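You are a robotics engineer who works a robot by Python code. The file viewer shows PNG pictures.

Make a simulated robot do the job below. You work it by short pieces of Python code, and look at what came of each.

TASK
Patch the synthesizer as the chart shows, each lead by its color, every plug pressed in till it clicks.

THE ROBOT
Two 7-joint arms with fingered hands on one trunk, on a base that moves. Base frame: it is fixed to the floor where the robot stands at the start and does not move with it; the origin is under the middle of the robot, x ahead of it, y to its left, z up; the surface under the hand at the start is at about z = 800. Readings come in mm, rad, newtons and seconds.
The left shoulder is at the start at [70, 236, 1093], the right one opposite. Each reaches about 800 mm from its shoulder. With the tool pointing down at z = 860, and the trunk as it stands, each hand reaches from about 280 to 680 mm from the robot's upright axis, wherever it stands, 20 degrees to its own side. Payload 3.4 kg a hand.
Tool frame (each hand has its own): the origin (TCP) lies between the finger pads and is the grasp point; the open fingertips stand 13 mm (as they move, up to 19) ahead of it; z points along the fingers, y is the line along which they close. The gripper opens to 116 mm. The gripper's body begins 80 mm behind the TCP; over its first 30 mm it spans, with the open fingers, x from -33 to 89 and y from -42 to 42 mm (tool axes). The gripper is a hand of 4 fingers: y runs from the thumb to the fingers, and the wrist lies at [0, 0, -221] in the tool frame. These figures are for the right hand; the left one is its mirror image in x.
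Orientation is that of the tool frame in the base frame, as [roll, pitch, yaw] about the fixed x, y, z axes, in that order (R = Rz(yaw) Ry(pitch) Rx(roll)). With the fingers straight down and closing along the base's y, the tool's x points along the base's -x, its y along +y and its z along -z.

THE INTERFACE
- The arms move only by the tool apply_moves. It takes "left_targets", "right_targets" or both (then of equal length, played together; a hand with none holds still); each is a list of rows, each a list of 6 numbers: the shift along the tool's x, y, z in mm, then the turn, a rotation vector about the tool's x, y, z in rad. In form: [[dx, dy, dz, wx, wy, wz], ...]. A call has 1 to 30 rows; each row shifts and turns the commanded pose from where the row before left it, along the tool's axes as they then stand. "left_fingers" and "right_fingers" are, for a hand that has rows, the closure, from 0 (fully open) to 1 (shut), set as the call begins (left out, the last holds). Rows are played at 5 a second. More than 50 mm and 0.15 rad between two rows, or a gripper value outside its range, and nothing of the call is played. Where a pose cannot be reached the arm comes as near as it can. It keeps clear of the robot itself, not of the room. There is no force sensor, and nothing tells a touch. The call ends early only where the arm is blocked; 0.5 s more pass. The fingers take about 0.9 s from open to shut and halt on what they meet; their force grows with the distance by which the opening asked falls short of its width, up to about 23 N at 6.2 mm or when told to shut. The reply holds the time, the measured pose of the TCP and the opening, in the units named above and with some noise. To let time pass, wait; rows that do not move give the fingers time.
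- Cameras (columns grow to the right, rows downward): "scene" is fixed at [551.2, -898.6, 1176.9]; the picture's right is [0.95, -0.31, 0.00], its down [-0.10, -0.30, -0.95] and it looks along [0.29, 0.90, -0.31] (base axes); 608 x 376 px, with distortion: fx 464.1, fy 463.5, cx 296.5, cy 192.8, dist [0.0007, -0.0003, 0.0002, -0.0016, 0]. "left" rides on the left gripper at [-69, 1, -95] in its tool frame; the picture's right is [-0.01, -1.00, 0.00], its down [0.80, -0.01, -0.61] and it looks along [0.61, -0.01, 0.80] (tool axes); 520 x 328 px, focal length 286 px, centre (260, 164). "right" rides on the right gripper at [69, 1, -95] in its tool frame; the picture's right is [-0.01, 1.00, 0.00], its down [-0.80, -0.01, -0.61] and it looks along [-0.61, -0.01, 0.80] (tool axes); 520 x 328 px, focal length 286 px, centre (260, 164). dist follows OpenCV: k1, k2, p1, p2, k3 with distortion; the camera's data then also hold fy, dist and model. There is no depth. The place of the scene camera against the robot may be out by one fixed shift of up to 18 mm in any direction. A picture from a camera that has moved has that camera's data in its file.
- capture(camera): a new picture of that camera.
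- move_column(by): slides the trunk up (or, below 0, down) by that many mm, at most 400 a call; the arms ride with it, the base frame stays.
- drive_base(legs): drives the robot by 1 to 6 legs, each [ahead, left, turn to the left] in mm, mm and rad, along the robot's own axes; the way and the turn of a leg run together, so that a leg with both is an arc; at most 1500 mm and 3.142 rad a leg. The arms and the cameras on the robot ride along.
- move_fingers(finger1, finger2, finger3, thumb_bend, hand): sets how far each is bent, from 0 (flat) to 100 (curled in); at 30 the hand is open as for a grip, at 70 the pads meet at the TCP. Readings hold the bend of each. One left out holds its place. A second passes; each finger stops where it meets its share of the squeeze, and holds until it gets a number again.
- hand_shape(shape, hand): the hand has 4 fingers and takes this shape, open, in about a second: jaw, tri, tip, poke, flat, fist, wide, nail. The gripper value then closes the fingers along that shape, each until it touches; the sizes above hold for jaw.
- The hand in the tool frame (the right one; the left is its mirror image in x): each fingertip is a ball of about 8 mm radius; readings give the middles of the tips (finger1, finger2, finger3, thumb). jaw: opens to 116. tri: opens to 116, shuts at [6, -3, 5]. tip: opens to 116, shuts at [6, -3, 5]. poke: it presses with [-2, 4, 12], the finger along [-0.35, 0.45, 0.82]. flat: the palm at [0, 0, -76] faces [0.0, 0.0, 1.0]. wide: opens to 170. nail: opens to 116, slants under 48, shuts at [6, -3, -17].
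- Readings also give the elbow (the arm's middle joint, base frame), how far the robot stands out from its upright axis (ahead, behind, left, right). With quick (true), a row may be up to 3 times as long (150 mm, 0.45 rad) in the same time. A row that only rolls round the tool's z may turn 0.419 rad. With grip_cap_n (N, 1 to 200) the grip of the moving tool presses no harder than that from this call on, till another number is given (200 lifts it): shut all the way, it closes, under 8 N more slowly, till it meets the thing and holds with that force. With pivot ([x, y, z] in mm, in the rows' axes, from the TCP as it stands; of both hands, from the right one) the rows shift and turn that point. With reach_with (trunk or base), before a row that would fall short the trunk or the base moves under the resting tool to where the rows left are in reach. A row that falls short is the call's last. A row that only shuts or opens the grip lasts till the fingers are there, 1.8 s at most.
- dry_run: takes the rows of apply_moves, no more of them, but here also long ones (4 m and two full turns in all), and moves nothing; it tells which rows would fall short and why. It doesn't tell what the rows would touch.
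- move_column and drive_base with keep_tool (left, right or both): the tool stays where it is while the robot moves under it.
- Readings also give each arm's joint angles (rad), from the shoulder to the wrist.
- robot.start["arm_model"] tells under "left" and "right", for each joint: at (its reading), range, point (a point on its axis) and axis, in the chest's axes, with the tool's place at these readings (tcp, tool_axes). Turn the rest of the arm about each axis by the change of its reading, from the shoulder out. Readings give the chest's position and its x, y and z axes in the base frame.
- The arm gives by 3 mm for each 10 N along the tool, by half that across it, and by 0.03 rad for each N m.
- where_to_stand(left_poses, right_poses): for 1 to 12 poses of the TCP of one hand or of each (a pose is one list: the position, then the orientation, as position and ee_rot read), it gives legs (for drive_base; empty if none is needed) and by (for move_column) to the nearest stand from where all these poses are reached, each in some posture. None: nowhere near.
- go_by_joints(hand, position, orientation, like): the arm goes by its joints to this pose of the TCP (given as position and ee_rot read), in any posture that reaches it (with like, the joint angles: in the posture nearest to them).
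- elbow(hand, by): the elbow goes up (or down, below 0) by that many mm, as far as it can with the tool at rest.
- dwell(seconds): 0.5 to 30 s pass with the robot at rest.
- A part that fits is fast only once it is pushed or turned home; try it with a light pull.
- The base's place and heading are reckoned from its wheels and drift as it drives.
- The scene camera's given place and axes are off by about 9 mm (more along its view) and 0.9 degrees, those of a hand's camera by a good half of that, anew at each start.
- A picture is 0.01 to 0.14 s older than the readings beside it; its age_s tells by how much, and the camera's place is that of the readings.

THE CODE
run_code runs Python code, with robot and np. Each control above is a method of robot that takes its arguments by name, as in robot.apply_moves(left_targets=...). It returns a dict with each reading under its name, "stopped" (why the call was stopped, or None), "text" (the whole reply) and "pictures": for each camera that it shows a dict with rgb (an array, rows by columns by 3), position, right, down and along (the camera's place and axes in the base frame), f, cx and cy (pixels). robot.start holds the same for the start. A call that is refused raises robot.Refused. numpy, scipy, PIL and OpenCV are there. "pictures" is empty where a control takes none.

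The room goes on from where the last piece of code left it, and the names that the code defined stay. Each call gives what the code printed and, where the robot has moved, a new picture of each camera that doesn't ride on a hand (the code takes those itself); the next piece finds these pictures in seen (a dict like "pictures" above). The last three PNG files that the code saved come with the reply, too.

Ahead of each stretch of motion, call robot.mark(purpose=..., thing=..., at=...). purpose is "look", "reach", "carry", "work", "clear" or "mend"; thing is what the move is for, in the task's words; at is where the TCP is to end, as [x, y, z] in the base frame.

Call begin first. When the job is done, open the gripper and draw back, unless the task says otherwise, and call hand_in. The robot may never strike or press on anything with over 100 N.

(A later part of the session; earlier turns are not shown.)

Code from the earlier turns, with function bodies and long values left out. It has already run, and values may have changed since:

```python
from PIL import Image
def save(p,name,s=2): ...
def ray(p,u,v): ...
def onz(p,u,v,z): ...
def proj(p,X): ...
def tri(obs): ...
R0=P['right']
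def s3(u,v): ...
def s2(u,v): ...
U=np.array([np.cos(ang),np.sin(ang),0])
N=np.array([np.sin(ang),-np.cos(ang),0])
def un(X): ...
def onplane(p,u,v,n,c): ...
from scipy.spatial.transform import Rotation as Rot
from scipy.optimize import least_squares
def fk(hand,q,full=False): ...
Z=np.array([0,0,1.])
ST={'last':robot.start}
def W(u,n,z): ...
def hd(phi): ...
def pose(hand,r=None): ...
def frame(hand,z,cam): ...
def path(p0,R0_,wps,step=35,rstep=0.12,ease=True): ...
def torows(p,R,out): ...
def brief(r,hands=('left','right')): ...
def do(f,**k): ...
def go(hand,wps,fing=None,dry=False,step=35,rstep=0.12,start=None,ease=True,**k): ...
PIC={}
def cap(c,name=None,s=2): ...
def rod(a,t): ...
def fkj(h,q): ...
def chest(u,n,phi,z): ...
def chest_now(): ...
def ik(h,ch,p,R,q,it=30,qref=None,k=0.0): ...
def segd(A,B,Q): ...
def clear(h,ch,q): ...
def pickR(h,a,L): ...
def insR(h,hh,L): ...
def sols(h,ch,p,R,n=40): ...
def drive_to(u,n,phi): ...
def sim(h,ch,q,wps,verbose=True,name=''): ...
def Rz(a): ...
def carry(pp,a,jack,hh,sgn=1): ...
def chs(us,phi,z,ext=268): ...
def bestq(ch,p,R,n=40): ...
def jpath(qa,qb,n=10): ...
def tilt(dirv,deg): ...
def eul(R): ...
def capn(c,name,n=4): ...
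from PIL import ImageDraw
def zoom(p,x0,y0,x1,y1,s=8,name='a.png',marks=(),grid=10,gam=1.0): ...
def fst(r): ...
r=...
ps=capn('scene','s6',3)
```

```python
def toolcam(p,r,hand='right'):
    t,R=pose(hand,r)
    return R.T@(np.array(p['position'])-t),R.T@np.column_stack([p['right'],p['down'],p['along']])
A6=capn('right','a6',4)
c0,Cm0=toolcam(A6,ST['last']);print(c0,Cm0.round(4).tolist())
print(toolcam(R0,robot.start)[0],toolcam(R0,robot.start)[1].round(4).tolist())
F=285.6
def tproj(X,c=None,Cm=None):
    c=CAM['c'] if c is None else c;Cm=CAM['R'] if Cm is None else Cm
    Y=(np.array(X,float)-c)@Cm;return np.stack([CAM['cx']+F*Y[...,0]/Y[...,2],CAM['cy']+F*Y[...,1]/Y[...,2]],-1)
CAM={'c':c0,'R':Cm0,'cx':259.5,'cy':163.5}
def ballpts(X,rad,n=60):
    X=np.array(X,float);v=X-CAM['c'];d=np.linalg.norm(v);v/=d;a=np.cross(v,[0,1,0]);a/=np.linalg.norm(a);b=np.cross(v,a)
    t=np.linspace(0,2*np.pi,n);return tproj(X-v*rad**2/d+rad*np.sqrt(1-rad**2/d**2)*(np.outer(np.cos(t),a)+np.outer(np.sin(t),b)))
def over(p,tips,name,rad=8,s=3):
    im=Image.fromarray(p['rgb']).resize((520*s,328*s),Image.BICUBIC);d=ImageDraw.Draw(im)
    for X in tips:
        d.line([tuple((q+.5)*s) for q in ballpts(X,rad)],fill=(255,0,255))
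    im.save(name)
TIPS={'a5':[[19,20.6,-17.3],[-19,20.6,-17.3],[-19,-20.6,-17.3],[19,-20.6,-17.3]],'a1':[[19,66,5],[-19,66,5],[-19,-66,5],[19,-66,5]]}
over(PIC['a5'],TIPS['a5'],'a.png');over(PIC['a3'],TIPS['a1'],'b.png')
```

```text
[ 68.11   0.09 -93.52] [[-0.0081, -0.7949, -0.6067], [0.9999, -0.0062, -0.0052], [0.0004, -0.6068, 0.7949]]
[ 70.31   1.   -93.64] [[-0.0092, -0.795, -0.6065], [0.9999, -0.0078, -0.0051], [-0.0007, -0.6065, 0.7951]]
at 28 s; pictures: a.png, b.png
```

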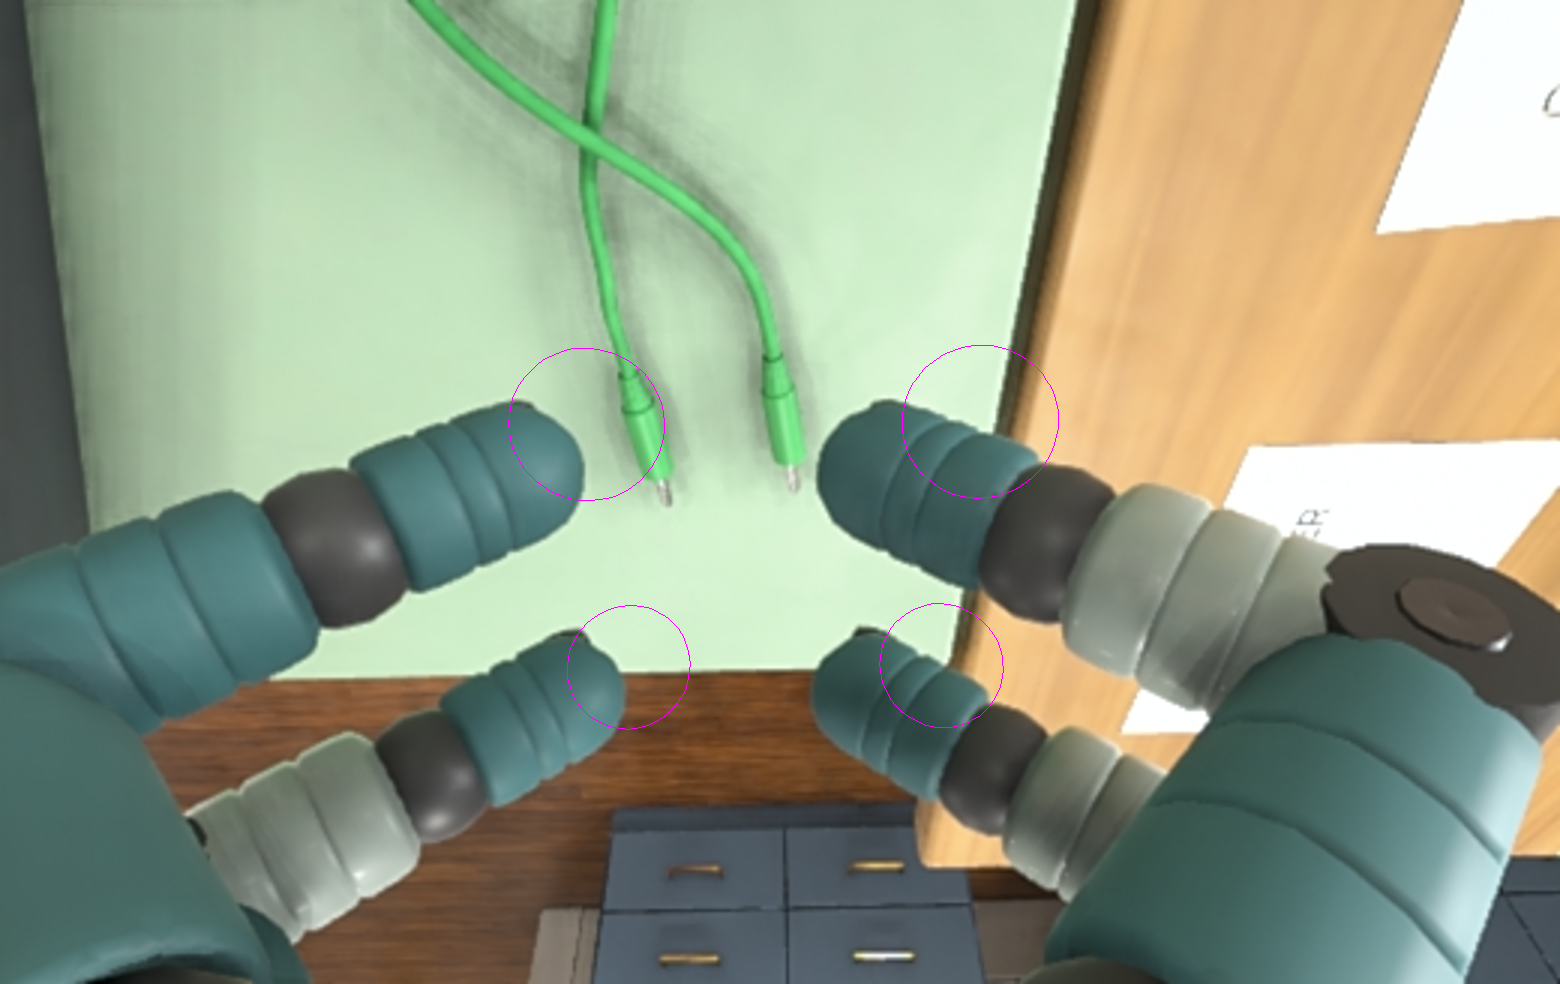

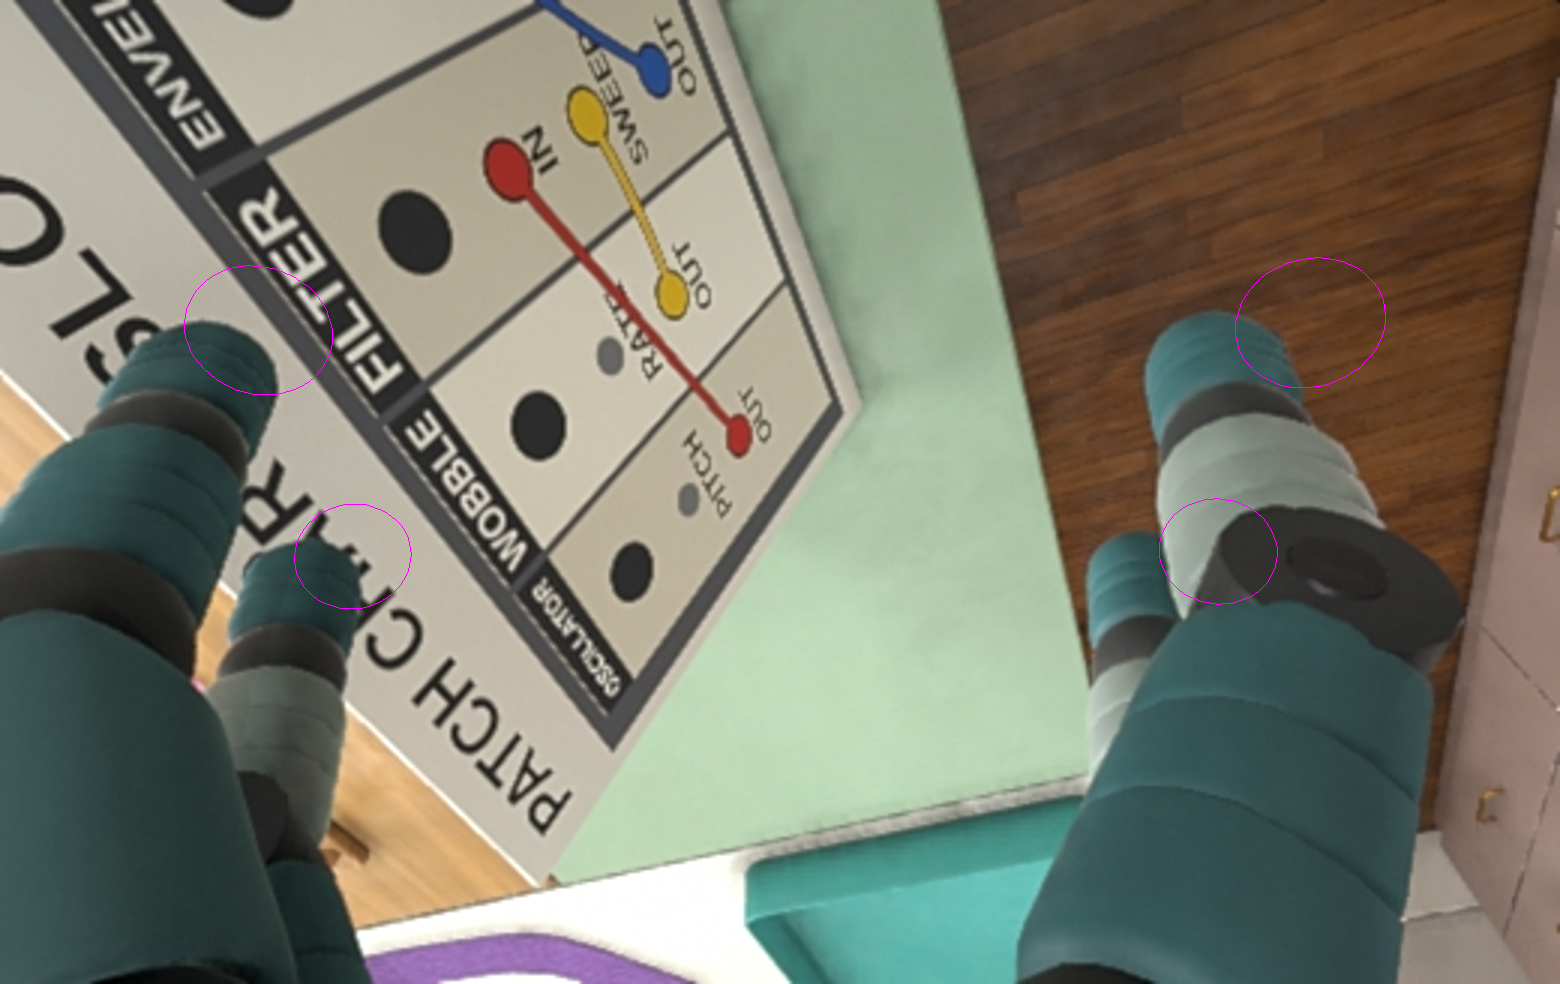

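```python
from scipy.ndimage import map_coordinates, gaussian_filter
def edge(img,c,dirv,rng_=4):
    t=np.arange(-rng_,rng_+.01,0.25);P_=c[None]+t[:,None]*dirv[None]
    v=np.stack([map_coordinates(img[...,k],[P_[:,1],P_[:,0]],order=1) for k in range(3)],-1)
    g=np.linalg.norm(np.gradient(gaussian_filter(v,(2,0)),axis=0),axis=1);i=g.argmax()
    if i<2 or i>len(t)-3: return None,0
    w=g[i-2:i+3];return c+dirv*(t[i-2:i+3]@w/w.sum()),g[i]
def tray(uv,c=None,Cm=None):
    Cm=CAM['R'] if Cm is None else Cm
    uv=np.atleast_2d(uv);d=np.column_stack([(uv[:,0]-CAM['cx'])/F,(uv[:,1]-CAM['cy'])/F,np.ones(len(uv))])@Cm.T
    return d/np.linalg.norm(d,axis=1)[:,None]
# (picture, tip, image-angle range of the free ball outline; 0=right, 90=up)
BAL=[('a5',[19,20.6,-17.3],(115,235)),('a5',[-19,20.6,-17.3],(130,230)),('a5',[-19,-20.6,-17.3],(-50,50)),('a5',[19,-20.6,-17.3],(-55,60)),
     ('a3',[19,66,5],(50,190)),('a3',[-19,66,5],(80,180)),('a3',[-19,-66,5],(0,120)),('a3',[19,-66,5],(-10,120))]
cn=np.array([69.2,0.6,-93.6]);Rn=Cm0.copy()
CAM['c']=cn+np.array([3,8,3.]);CAM['R']=Rn
for it in range(5):
    obs=[]
    for nm,X,(a0,a1) in BAL:
        img=PIC[nm]['rgb'].astype(float);pts=ballpts(X,8 if it==0 else rad,90);cc=tproj(X)
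        for q_ in pts:
            d=q_-cc;a=np.degrees(np.arctan2(-d[1],d[0]))
            if (a-a0)%360<(a1-a0):
                e,g=edge(img,q_,d/np.linalg.norm(d),6 if it<2 else 2.5)
                if e is not None and g>3: obs.append((np.array(X,float),e))
    XX=np.array([o[0] for o in obs]);UV=np.array([o[1] for o in obs])
    def res(x):
        c=cn+x[:3];Cm=Rot.from_rotvec(x[3:6]).as_matrix()@Rn;d=tray(UV,c,Cm);v=XX-c
        return np.r_[(np.linalg.norm(np.cross(v,d),axis=1)-x[6])/0.6,x[:3]/6,x[3:6]/0.008,(x[6]-8)/0.3]
    s=least_squares(res,np.r_[CAM['c']-cn,0,0,0,8],loss='soft_l1');x=s.x;rad=x[6]
    CAM['c']=cn+x[:3];CAM['R']=Rot.from_rotvec(x[3:6]).as_matrix()@Rn
    print(len(obs),x[:3],np.degrees(x[3:6]),rad,np.std(res(x)[:-7])*0.6)
BOBS=(XX,UV)
over(PIC['a5'],TIPS['a5'],'a.png',rad);over(PIC['a3'],TIPS['a1'],'b.png',rad)
```

```text
216 [6.82 8.22 0.32] [-0.38 -0.6  -0.06] 7.770398238083479 0.5008618753809168
225 [ 6.99  8.06 -0.21] [-0.47 -0.51 -0.13] 7.741490969713138 0.4650161080490983
225 [ 6.83  7.97 -0.33] [-0.53 -0.4  -0.13] 7.731952699745414 0.23678589399562291
225 [ 6.82  7.95 -0.35] [-0.54 -0.4  -0.13] 7.731245763141365 0.2246342803224111
225 [ 6.83  7.94 -0.34] [-0.54 -0.4  -0.13] 7.730086303172253 0.2245257739980007
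at 28 s; pictures: a.png, b.png
```

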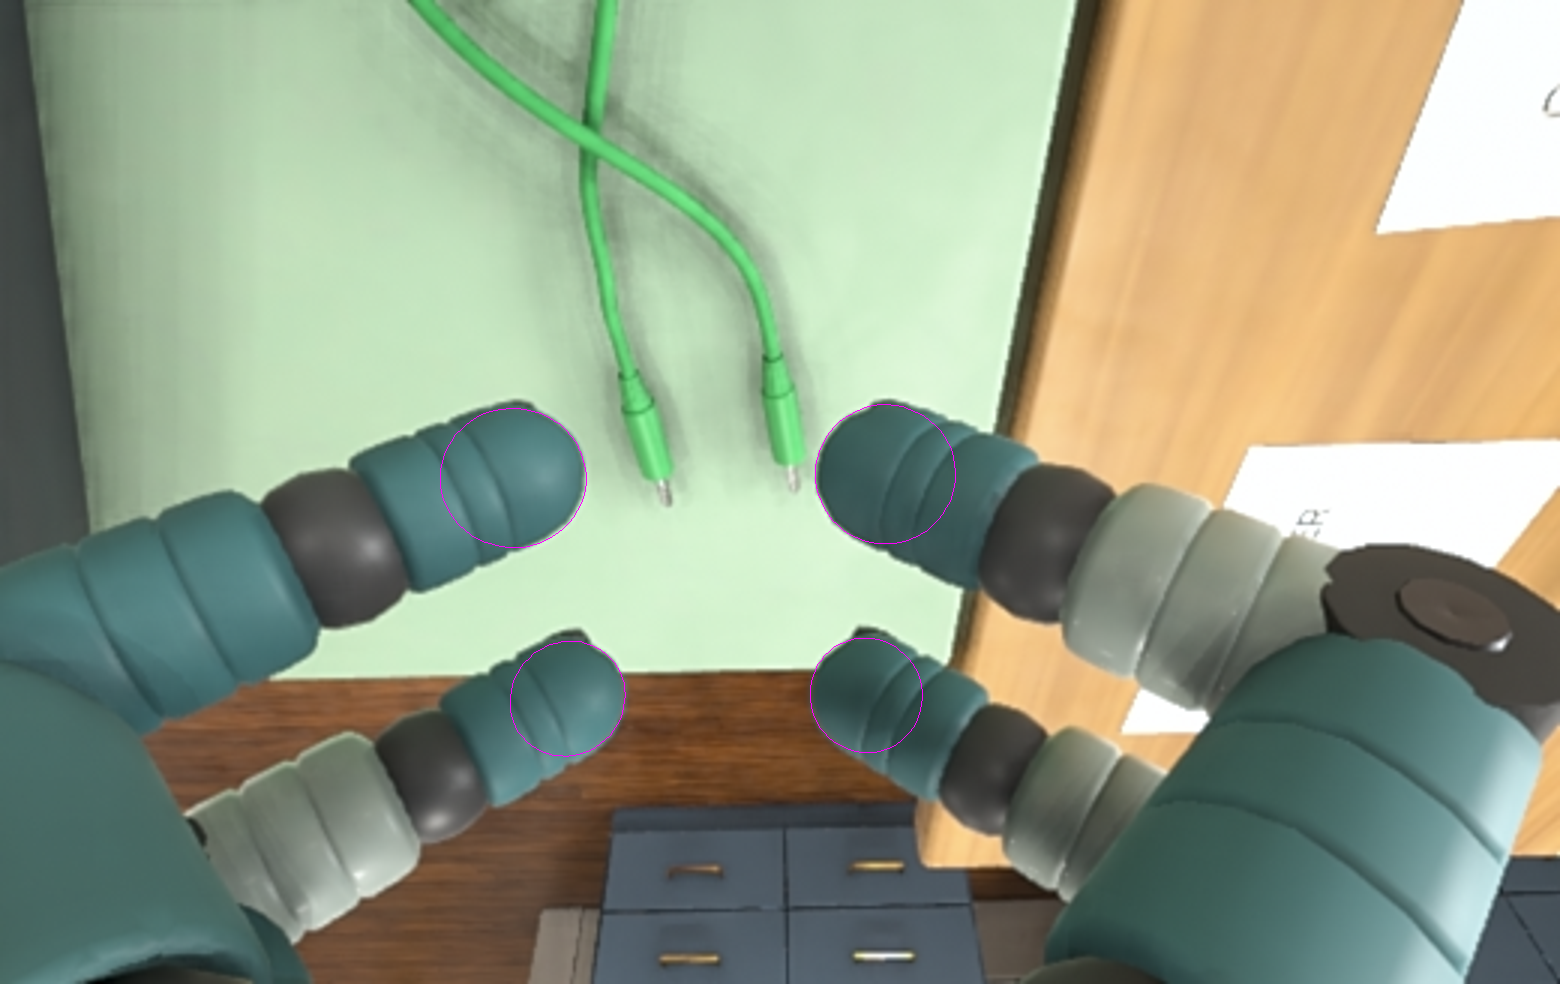

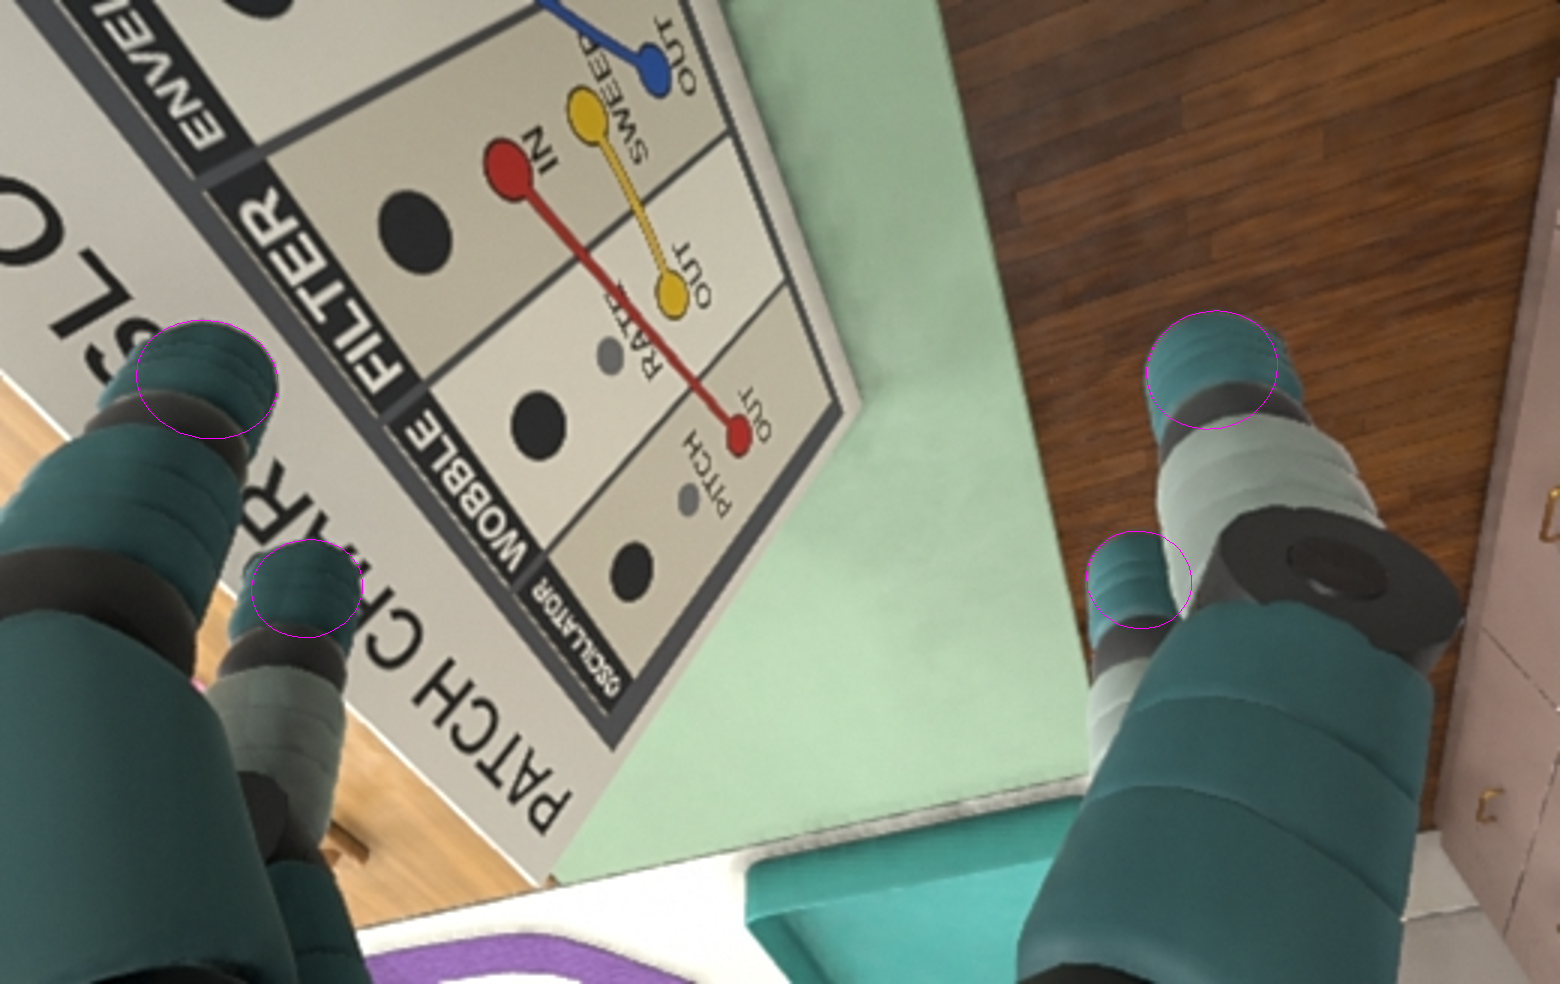

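```python
def shot(name,n=4):
    p=capn('right',name,n);r=ST['last'];t,R=pose('right',r)
    Rc=np.column_stack([p['right'],p['down'],p['along']])@Cm0.T
    R=Rot.from_matrix(np.array([R,Rc])).mean().as_matrix()
    t2=p['position']-R@cn
    p['t']=(t+t2)/2;p['R']=R;p['dt']=t2-t
    recal(p);return p
def recal(p):
    p['position']=p['t']+p['R']@CAM['c'];M=p['R']@CAM['R'];p['right'],p['down'],p['along']=M.T;p['cx']=CAM['cx'];p['cy']=CAM['cy']
A6=shot('a6');print(A6['dt'])
sh=onz(A6,258.7,129.3,805);fr=onz(A6,262.6,151.0,805);tp=onz(A6,264.2,163,805)
print(un(sh),un(fr),un(tp),np.linalg.norm(fr-sh),np.linalg.norm(tp-fr))
sh1=onz(A6,212.0,134.2,805);fr1=onz(A6,218.4,156,805);print(un(sh1),un(fr1))
a=(tp-sh)/np.linalg.norm(tp-sh);print(un(a))
L=22;PP=np.array([-19,0,5.])
Rg=pickR('right',a,L);g=sh+a*8
tgt=g+Z*32-Rg@PP
print(un(tgt))
robot.mark(purpose='reach',thing='green plug',at=[float(v) for v in tgt])
r=go('right',[(tgt,Rg)],fing=0.79,step=25);fst(r)
r=do(robot.move_fingers,finger2=62,finger3=62,hand='right');fst(r)
p=shot('g1');save(p,'a.png')
```

```text
[-1.17 -0.29  0.02]
[232.77 681.26 805.  ] [209.77 684.38 805.  ] [195.67 685.8  805.  ] 23.209606160554415 14.174266047879097
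[228.55 643.11 805.  ] [204.81 645.81 805.  ]
[-0.99  0.12  0.  ]
[244.18 679.86 834.52]
t 29.6 stopped None base [419.8, 331.5, 0.342] chest [417.6, 329.3, 1243.9]
right p [ 615.7 -375.5  833.7] un [242.18 679.29 833.7 ] gap 26.0 q [1.026, 1.955, -2.283, 1.237, 1.895, -0.653, 0.304] elb un [ 356.06  471.44 1269.  ]
 err [-1.91 -0.82 -0.82] [0.29 0.06 0.21]
29.6 [[19.1, 21.3, -17.1], [-18.5, 20.7, -16.7], [-19.1, -20.8, -17.0], [19.7, -21.3, -17.2]] [64.0, 66.0, 66.0, 48.0] 26.0 nail
31.1 [[18.5, 17.6, -18.6], [-18.8, 7.4, -6.6], [-18.7, -6.6, -5.5], [19.0, -19.5, -19.0]] [69.0, 73.0, 73.0, 48.0] 21.5 fingers
at 31 s; pictures: scene, a.png
```

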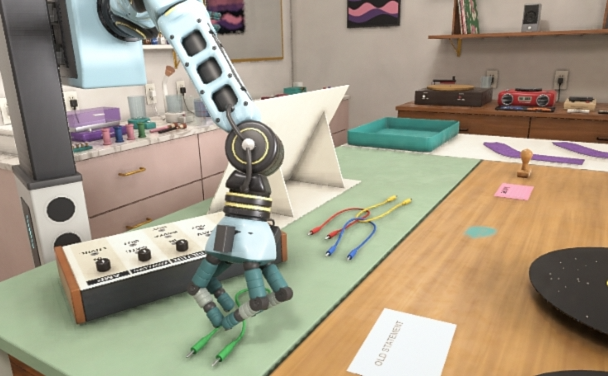

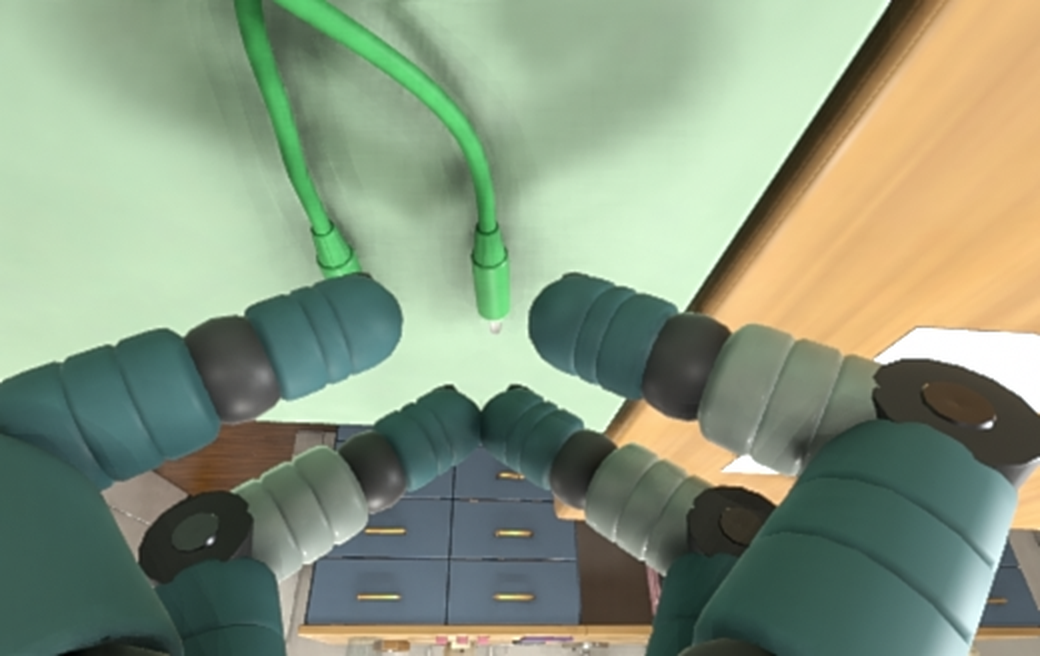

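```python
for i in range(3):
    r=do(robot.dwell,seconds=1.0);fst(r)
    if abs(r['right_bend'][1]-62)<1.5: break
p=shot('g1');save(p,'a.png');zoom(p,210,100,280,180,12,'b.png')
```

```text
32.1 [[18.5, 17.6, -18.6], [-19.4, 17.0, 2.7], [-19.4, -16.1, 1.9], [19.0, -19.5, -19.0]] [69.0, 65.0, 65.0, 48.0] 21.5 fingers
33.1 [[18.5, 17.6, -18.6], [-19.2, 18.7, 4.9], [-19.0, -18.6, 5.0], [19.0, -19.5, -19.0]] [69.0, 62.0, 62.0, 48.0] 21.5 fingers
zoom b.png px = 210-0.5+X/12, 100-0.5+Y/12
at 33 s; pictures: scene, a.png, b.png
```

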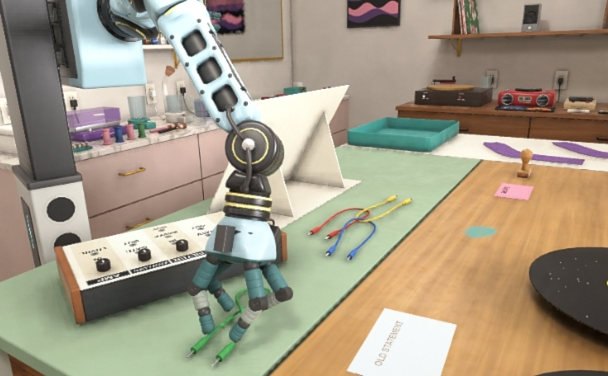

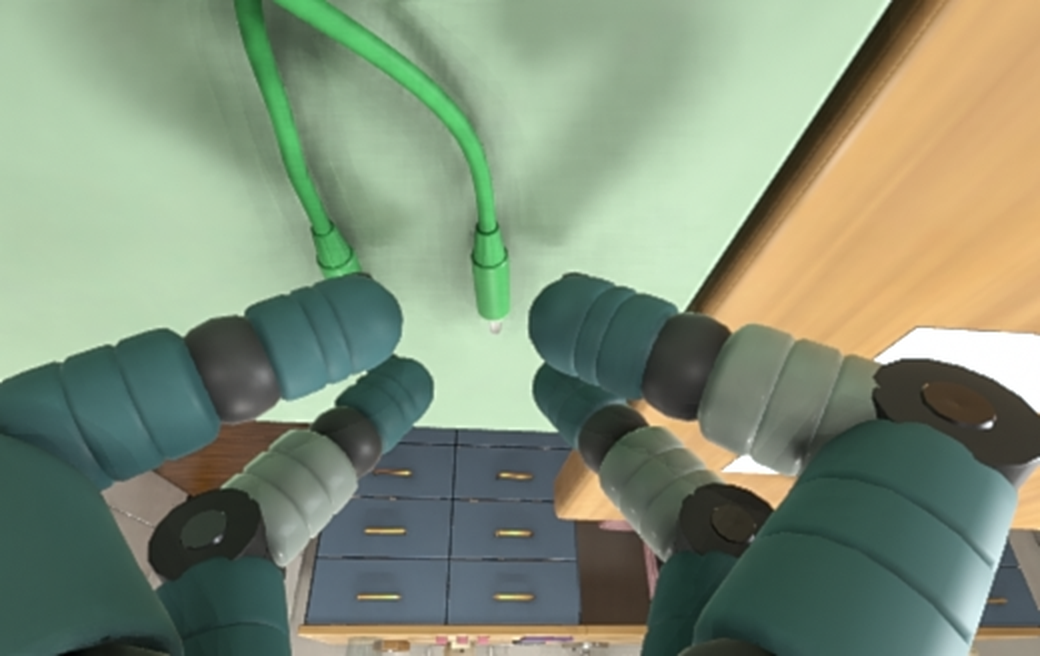

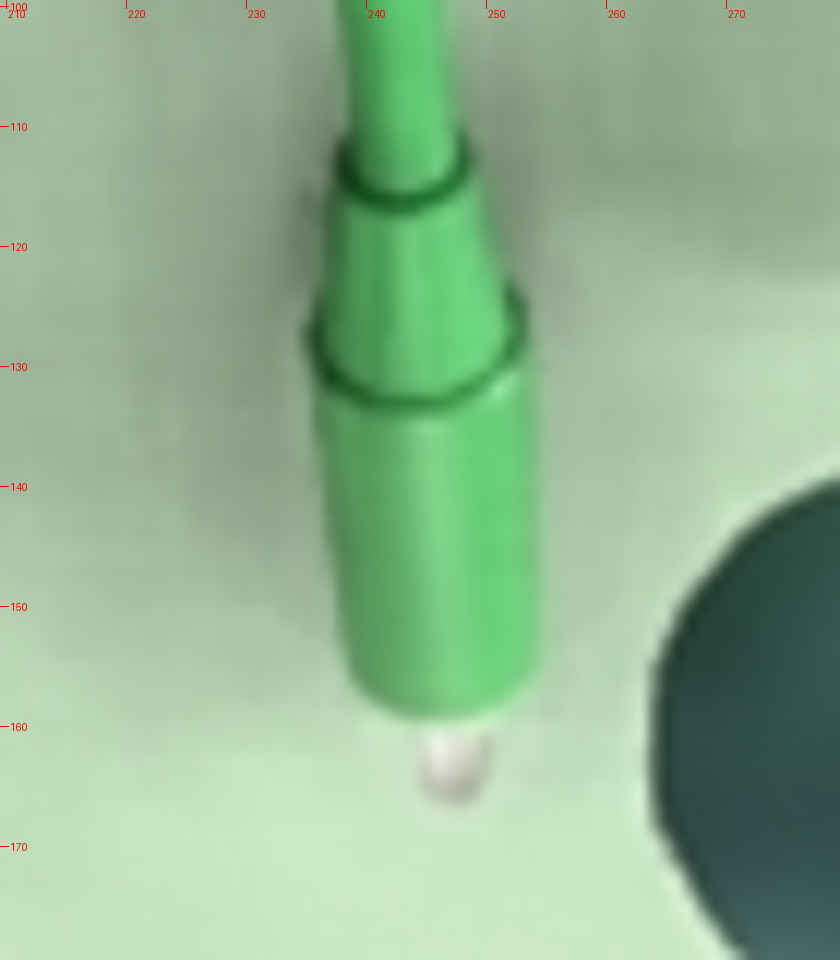

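```python
G1=PIC['g1']
for n,a_,b_ in [('sh',(258.7,129.3),(244.1,127.3)),('fr',(262.6,151.0),(246.3,153.6)),('tip',(264.1,162),(247.2,163.5))]:
    X,e=tri([(A6,*a_),(G1,*b_)]);print(n,un(X),e)
DIM=dict(rb=5.0,Lb=24.,rp=1.8,Lp=14.5)
def camof(p): return p['position'],np.column_stack([p['right'],p['down'],p['along']])
def pj(p,X):
    c,M=camof(p);Y=(X-c)@M;return np.stack([p['cx']+p['f']*Y[...,0]/Y[...,2],p['cy']+p.get('fy',p['f'])*Y[...,1]/Y[...,2]],-1)
def plugpts(c,f,a,D=DIM):
    # f: middle of the barrel's front face, a: unit axis toward the pin; returns dict of outline points (3D) as seen from c
    v=c-f;vp=v-a*(v@a);d=np.linalg.norm(vp);e1=vp/d;e2=np.cross(a,e1);o={}
    def ring(s,r,t): return f+a*s+r*(np.outer(np.cos(t),e1)+np.outer(np.sin(t),e2))
    tb=np.arccos(min(D['rb']/d,1))
    ss=np.linspace(-D['Lb']+1,-0.7,14)
    o['sideA']=np.array([ring(s,D['rb'],[tb])[0] for s in ss]);o['sideB']=np.array([ring(s,D['rb'],[-tb])[0] for s in ss])
    t=np.linspace(-1.25,1.25,17)
    o['front']=ring(0,D['rb'],t);o['shoulder']=ring(-D['Lb'],D['rb']-0.35,t)
    cs=f+a*(D['Lp']-D['rp']);w=c-cs;w/=np.linalg.norm(w);b1=a-w*(a@w);b1/=np.linalg.norm(b1);b2=np.cross(w,b1);t=np.linspace(-1.6,1.6,11)
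    o['tip']=cs+D['rp']*(np.outer(np.cos(t),b1)+np.outer(np.sin(t),b2))
    return o
def valley(img,c,dirv,rng_):
    t=np.arange(-rng_,rng_+.01,0.25);P_=c[None]+t[:,None]*dirv[None]
    v=gaussian_filter(map_coordinates(img.sum(-1),[P_[:,1],P_[:,0]],order=1),1.5);g=np.gradient(np.gradient(v));i=g.argmax()
    if i<2 or i>len(t)-3: return None,0
    w=np.clip(g[i-2:i+3],0,None);return c+dirv*(t[i-2:i+3]@w/w.sum()),g[i]*2
def findedges(p,f,a,D,rng_,skip=(),mask=None):
    img=p['rgb'].astype(float);o=plugpts(p['position'],f,a,D);res_={}
    for k,X in o.items():
        if k in skip: continue
        uv=pj(p,X);tg=np.gradient(uv,axis=0);nr=np.column_stack([tg[:,1],-tg[:,0]]);nr/=np.linalg.norm(nr,axis=1)[:,None];l=[]
        for i in range(len(uv)):
            if mask is not None and mask(uv[i],k): continue
            e,g=(valley if k=='shoulder' else edge)(img,uv[i],nr[i],rng_)
            if e is not None and g>1.2: l.append((i,e,nr[i]))
        res_[k]=l
    return res_
def edgeres(p,f,a,D,E):
    o=plugpts(p['position'],f,a,D);r=[]
    for k,l in E.items():
        uv=pj(p,o[k]);r+=[(uv[i]-e)@n for i,e,n in l]
    return np.array(r)
def drawplug(p,f,a,D=DIM,E=None,name='a.png',s=12,half=45,marks=()):
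    o=plugpts(p['position'],f,a,D);c=pj(p,f-a*5).astype(int);x0,y0=max(c[0]-half,0),max(c[1]-half,0)
    im=Image.fromarray(p['rgb'][y0:y0+2*half,x0:x0+2*half]);im=im.resize((im.width*s,im.height*s),Image.BICUBIC);d=ImageDraw.Draw(im)
    T=lambda q:((q[0]-x0+.5)*s,(q[1]-y0+.5)*s)
    for k,X in o.items(): d.line([T(q) for q in pj(p,X)],fill=(255,0,255))
    if E:
        for l in E.values():
            for i,e,n in l: x,y=T(e);d.ellipse([x-1.5,y-1.5,x+1.5,y+1.5],fill=(0,0,255))
    for x in range((x0+9)//10*10,x0+2*half,10): d.text((T((x,0))[0],0),'|%d'%x,fill=(255,0,0))
    for y in range((y0+9)//10*10,y0+2*half,10): d.text((0,T((0,y))[1]-5),'-%d'%y,fill=(255,0,0))
    for m in marks:
        x,y=T(m);d.line([x-8,y,x+8,y],fill=(255,0,0));d.line([x,y-8,x,y+8],fill=(255,0,0))
    im.save(name)
def adir(th,el=0): return (np.cos(th)*U+np.sin(th)*N)*np.cos(el)+Z*np.sin(el)
f0=tri([(A6,262.6,151.0),(G1,246.3,153.6)])[0]
x=np.r_[f0,np.radians(173),0,5,24,1.8,14.5,0,0,0]
def unpack(x): return x[:3],adir(x[3],x[4]),dict(rb=x[5],Lb=x[6],rp=x[7],Lp=x[8])
for it in range(4):
    f,a,D=unpack(x);E1=findedges(A6,f+x[9:12],a,D,3 if it<2 else 1.8);E2=findedges(G1,f,a,D,3.5 if it<2 else 2)
    def rs(x):
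        f,a,D=unpack(x);return np.r_[edgeres(A6,f+x[9:12],a,D,E1)/0.3,edgeres(G1,f,a,D,E2)/0.3,x[9:12]/0.7,x[4]/0.003]
    x=least_squares(rs,x,loss='soft_l1').x;print(un(x[:3]),np.degrees(x[3:5]),x[5:],np.std(rs(x))*0.3)
f,a,D=unpack(x);drawplug(G1,f,a,D,E2,'a.png',10);drawplug(A6,f+x[9:12],a,D,E1,'b.png',12,30)
```

```text
sh [230.82 681.37 802.29] [array([ 0.1, -0. ]), array([-0.2,  0. ])]
fr [209.32 684.42 804.46] [array([ 0., -0.]), array([-0.,  0.])]
tip [194.44 685.99 802.29] [array([ 0.2, -0. ]), array([-0.3,  0. ])]
[208.86 684.48 803.35] [172.66   0.07] [ 4.86 24.66  1.7  14.69 -0.02 -0.31  0.05] 0.3412027902784623
[208.93 684.49 803.45] [172.48   0.1 ] [ 4.85 24.64  1.44 14.88  0.02 -0.33  0.04] 0.42525841055571845
[208.71 684.5  803.3 ] [172.6    0.06] [ 4.86 24.71  1.82 14.51  0.04 -0.28  0.02] 0.2517109272456353
[208.71 684.49 803.27] [172.67   0.06] [ 4.87 24.71  1.94 14.48  0.01 -0.26  0.03] 0.23927535703200342
at 33 s; pictures: a.png, b.png
```

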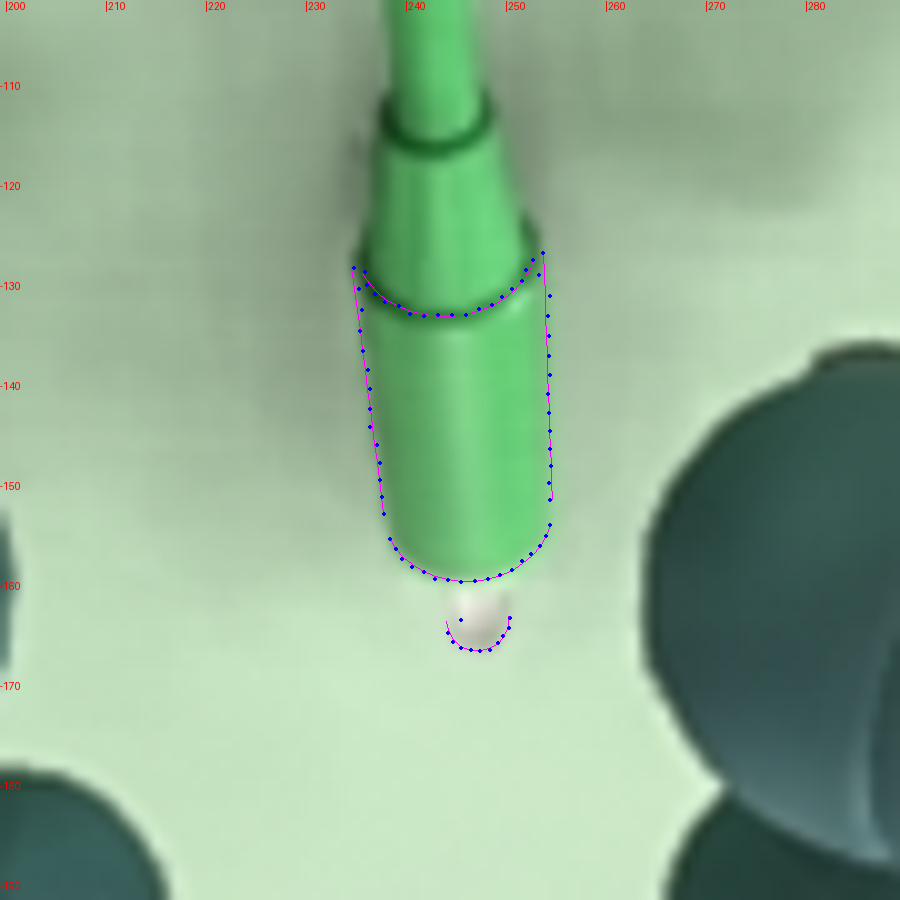

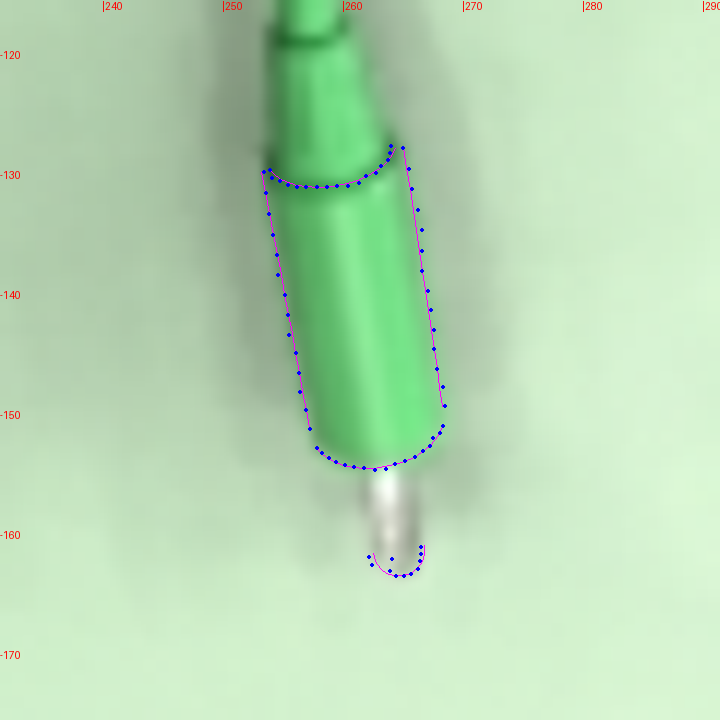

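```python
DIM.update(rb=4.9,Lb=24.7,rp=1.85,Lp=14.5)
a=adir(x[3]);Rg=pickR('right',a,L);g=f-a*17;g[2]=806.3
tgt=g-Rg@PP
robot.mark(purpose='reach',thing='green plug',at=[float(v) for v in tgt])
r=go('right',[(tgt+Z*8,Rg),(tgt,Rg)],step=10,start=(G1['t'],G1['R']));fst(r)
p=shot('g2');save(p,'a.png');print('P',un(p['t']+p['R']@PP),p['dt'])
def fitplug(p,f,a,zfix=None,rngs=(5,3,2,2),skip=(),mask=None,zs=0.3):
    th=np.arctan2(a@N,a@U);x=np.r_[f,th]
    for rg in rngs:
        E=findedges(p,x[:3],adir(x[3]),DIM,rg,skip,mask)
        rs=lambda x:np.r_[edgeres(p,x[:3],adir(x[3]),DIM,E)/0.3,(x[2]-(f[2] if zfix is None else zfix))/zs]
        x=least_squares(rs,x,loss='soft_l1').x
    print('fit',un(x[:3]),np.degrees(x[3]).round(1),'rms',(np.std(rs(x))*0.3).round(2),{k:len(v) for k,v in E.items()})
    return x[:3],adir(x[3]),E
f2,a2,E=fitplug(p,f,a,zs=2);drawplug(p,f2,a2,DIM,E,'b.png',10)
print('in tool',p['R'].T@(f2-a2*17-p['t']),p['R'].T@a2)
```

```text
t 34.5 stopped None base [419.8, 331.5, 0.342] chest [417.6, 331.3, 1245.3]
right p [ 620.1 -373.7  807.7] un [246.73 680.66 807.7 ] gap 21.5 q [1.105, 1.841, -2.452, 1.154, 1.981, -0.588, 0.305] elb un [ 375.21  485.14 1249.5 ]
 err [1.94 0.51 3.88] [-0.31  0.34 -0.22]
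34.5 [[18.5, 17.6, -18.6], [-18.7, 20.3, 3.5], [-19.0, -18.6, 5.0], [19.0, -19.5, -19.0]] [69.0, 62.0, 62.0, 48.0] 21.5 fingers
P [227.73 682.55 809.76] [-0.19  1.22 -1.18]
fit [211.31 684.47 804.06] 172.8 rms 0.23 {'sideA': 14, 'sideB': 14, 'front': 17, 'shoulder': 17, 'tip': 11}
in tool [-16.38  -0.16  10.08] [-0.92  0.    0.38]
at 34 s; pictures: scene, a.png, b.png
```

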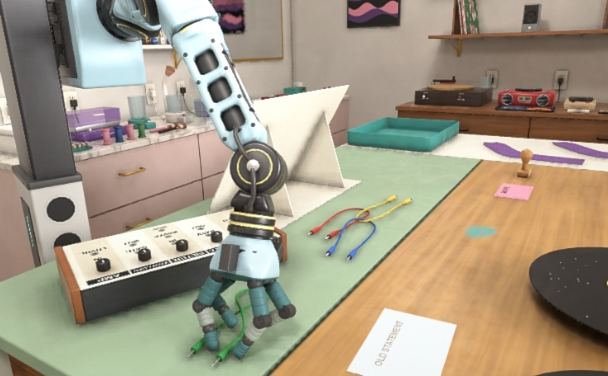

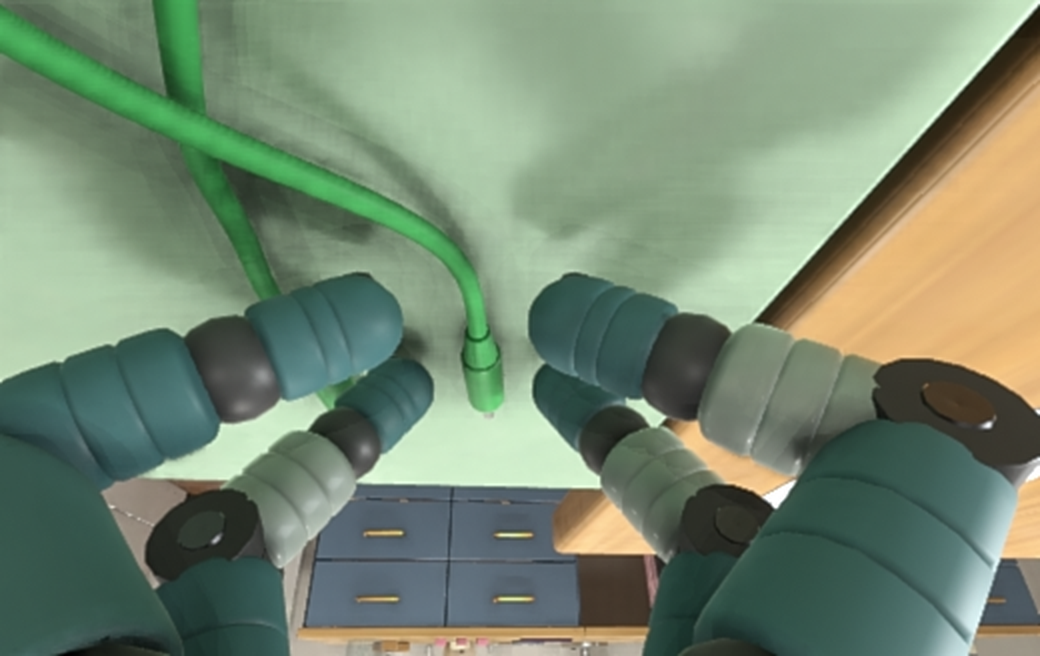

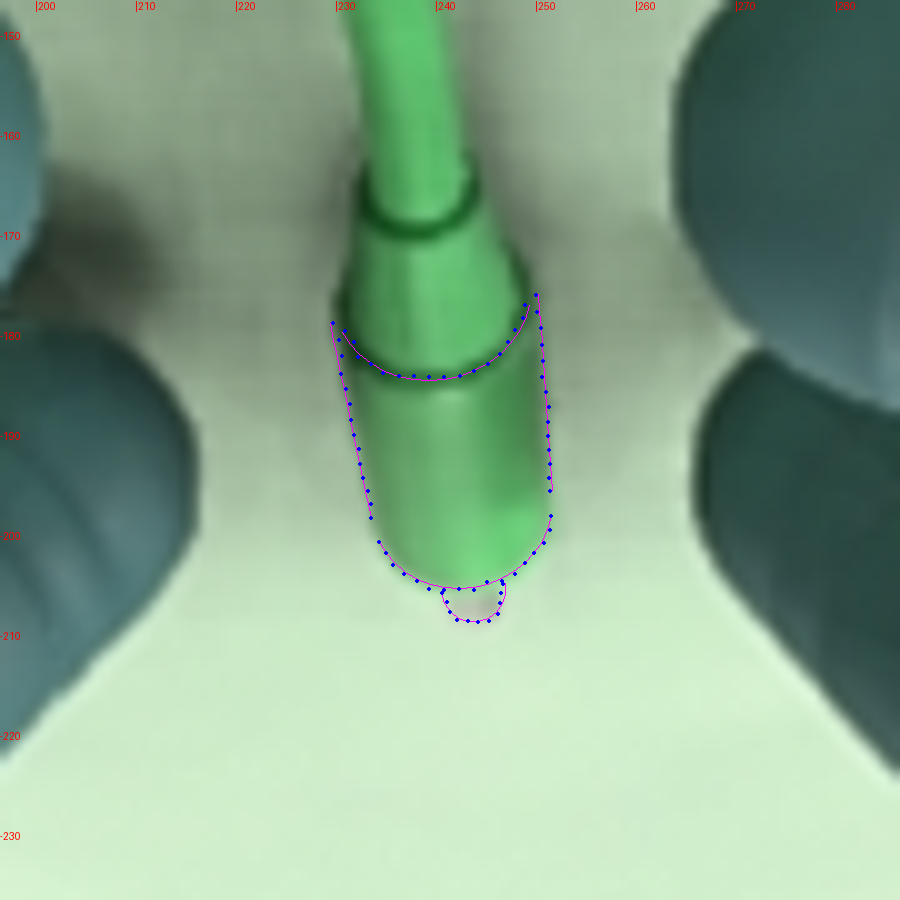

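```python
r=do(robot.move_fingers,finger2=70,finger3=70,hand='right');fst(r)
p=shot('g3');save(p,'a.png');print('P',un(p['t']+p['R']@PP),p['dt']);zoom(p,200,150,290,230,10,'b.png')
```

```text
35.4 [[18.5, 17.6, -18.6], [-18.5, 16.6, 6.6], [-18.6, -15.5, 5.8], [19.0, -19.5, -19.0]] [69.0, 63.0, 65.0, 48.0] 21.5 fingers
P [228.24 684.55 810.85] [1.89 1.78 1.12]
zoom b.png px = 200-0.5+X/10, 150-0.5+Y/10
at 35 s; pictures: scene, a.png, b.png
```

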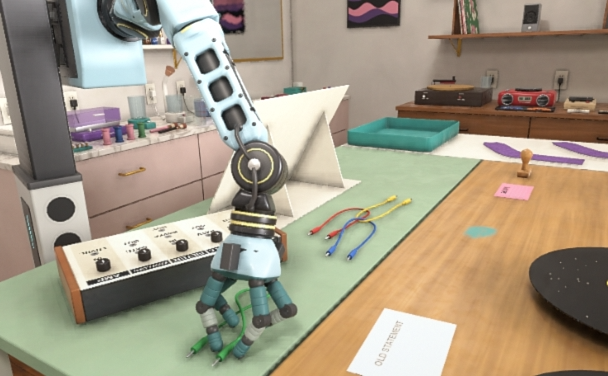

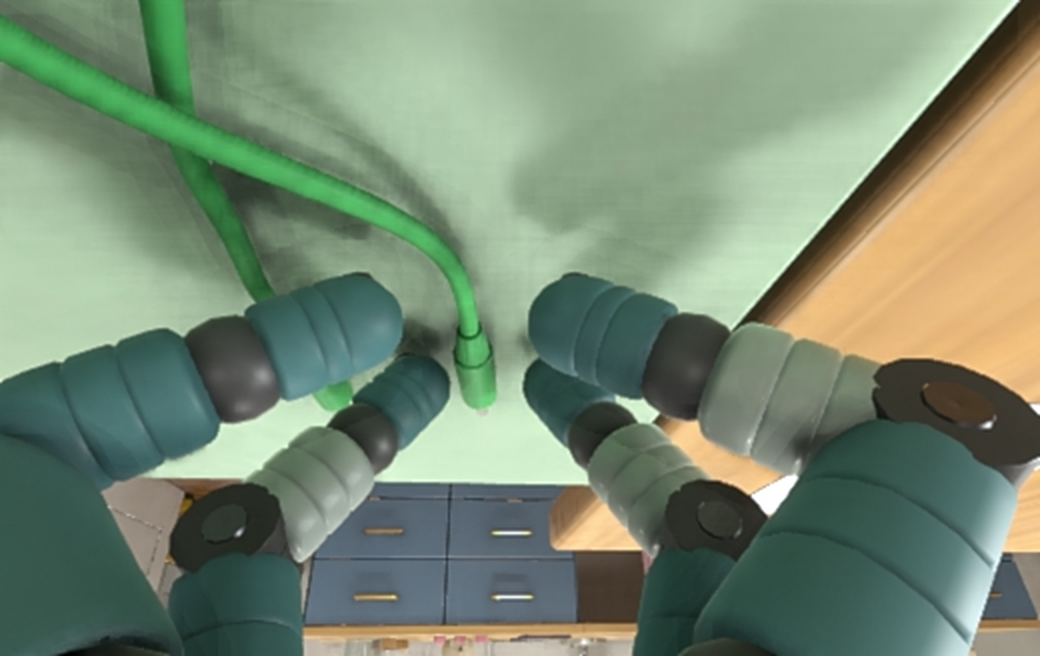

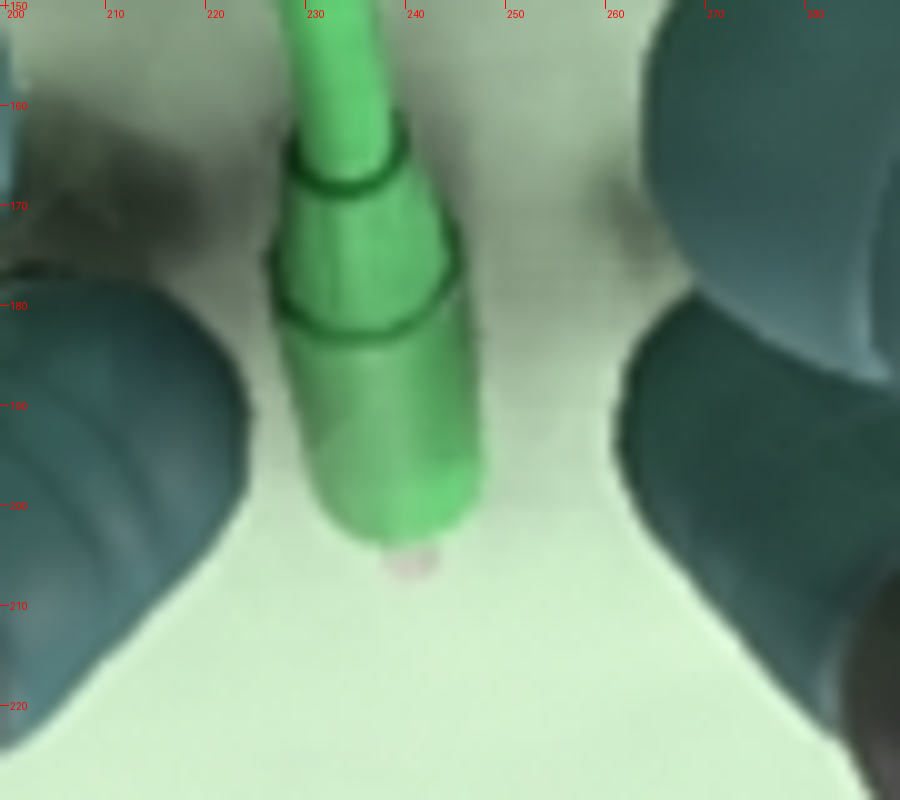

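```python
def nudge(d,n=1,wait=0,rot=None,piv=None,**k):
    t,R=pose('right');v=R.T@np.array(d,float)/n;w=np.zeros(3) if rot is None else R.T@np.array(rot)/n
    rows=[[float(x) for x in list(v)+list(w)]]*n+[[0.]*6]*wait
    if piv is not None: k['pivot']=[float(x) for x in piv]
    r=do(robot.apply_moves,right_targets=rows,**k)
    if r['stopped']: print(r['text'])
    t1,R1=pose('right');print('moved',un(t1-t),'P',un(t1+R1@PP));fst(r);return r
r=nudge(Z*3,1,3)
p=shot('g4');save(p,'a.png');print('P',un(p['t']+p['R']@PP),p['dt']);zoom(p,200,150,290,230,10,'b.png')
```

```text
moved [-0.33 -1.81  3.  ] P [226.59 682.83 813.14]
36.9 [[18.5, 17.6, -18.6], [-18.9, 14.0, 7.0], [-18.9, -15.2, 6.7], [19.0, -19.5, -19.0]] [69.0, 65.0, 64.0, 48.0] 21.5 fingers
P [226.44 682.38 812.89] [-0.82  0.51 -0.51]
zoom b.png px = 200-0.5+X/10, 150-0.5+Y/10
at 37 s; pictures: scene, a.png, b.png
```

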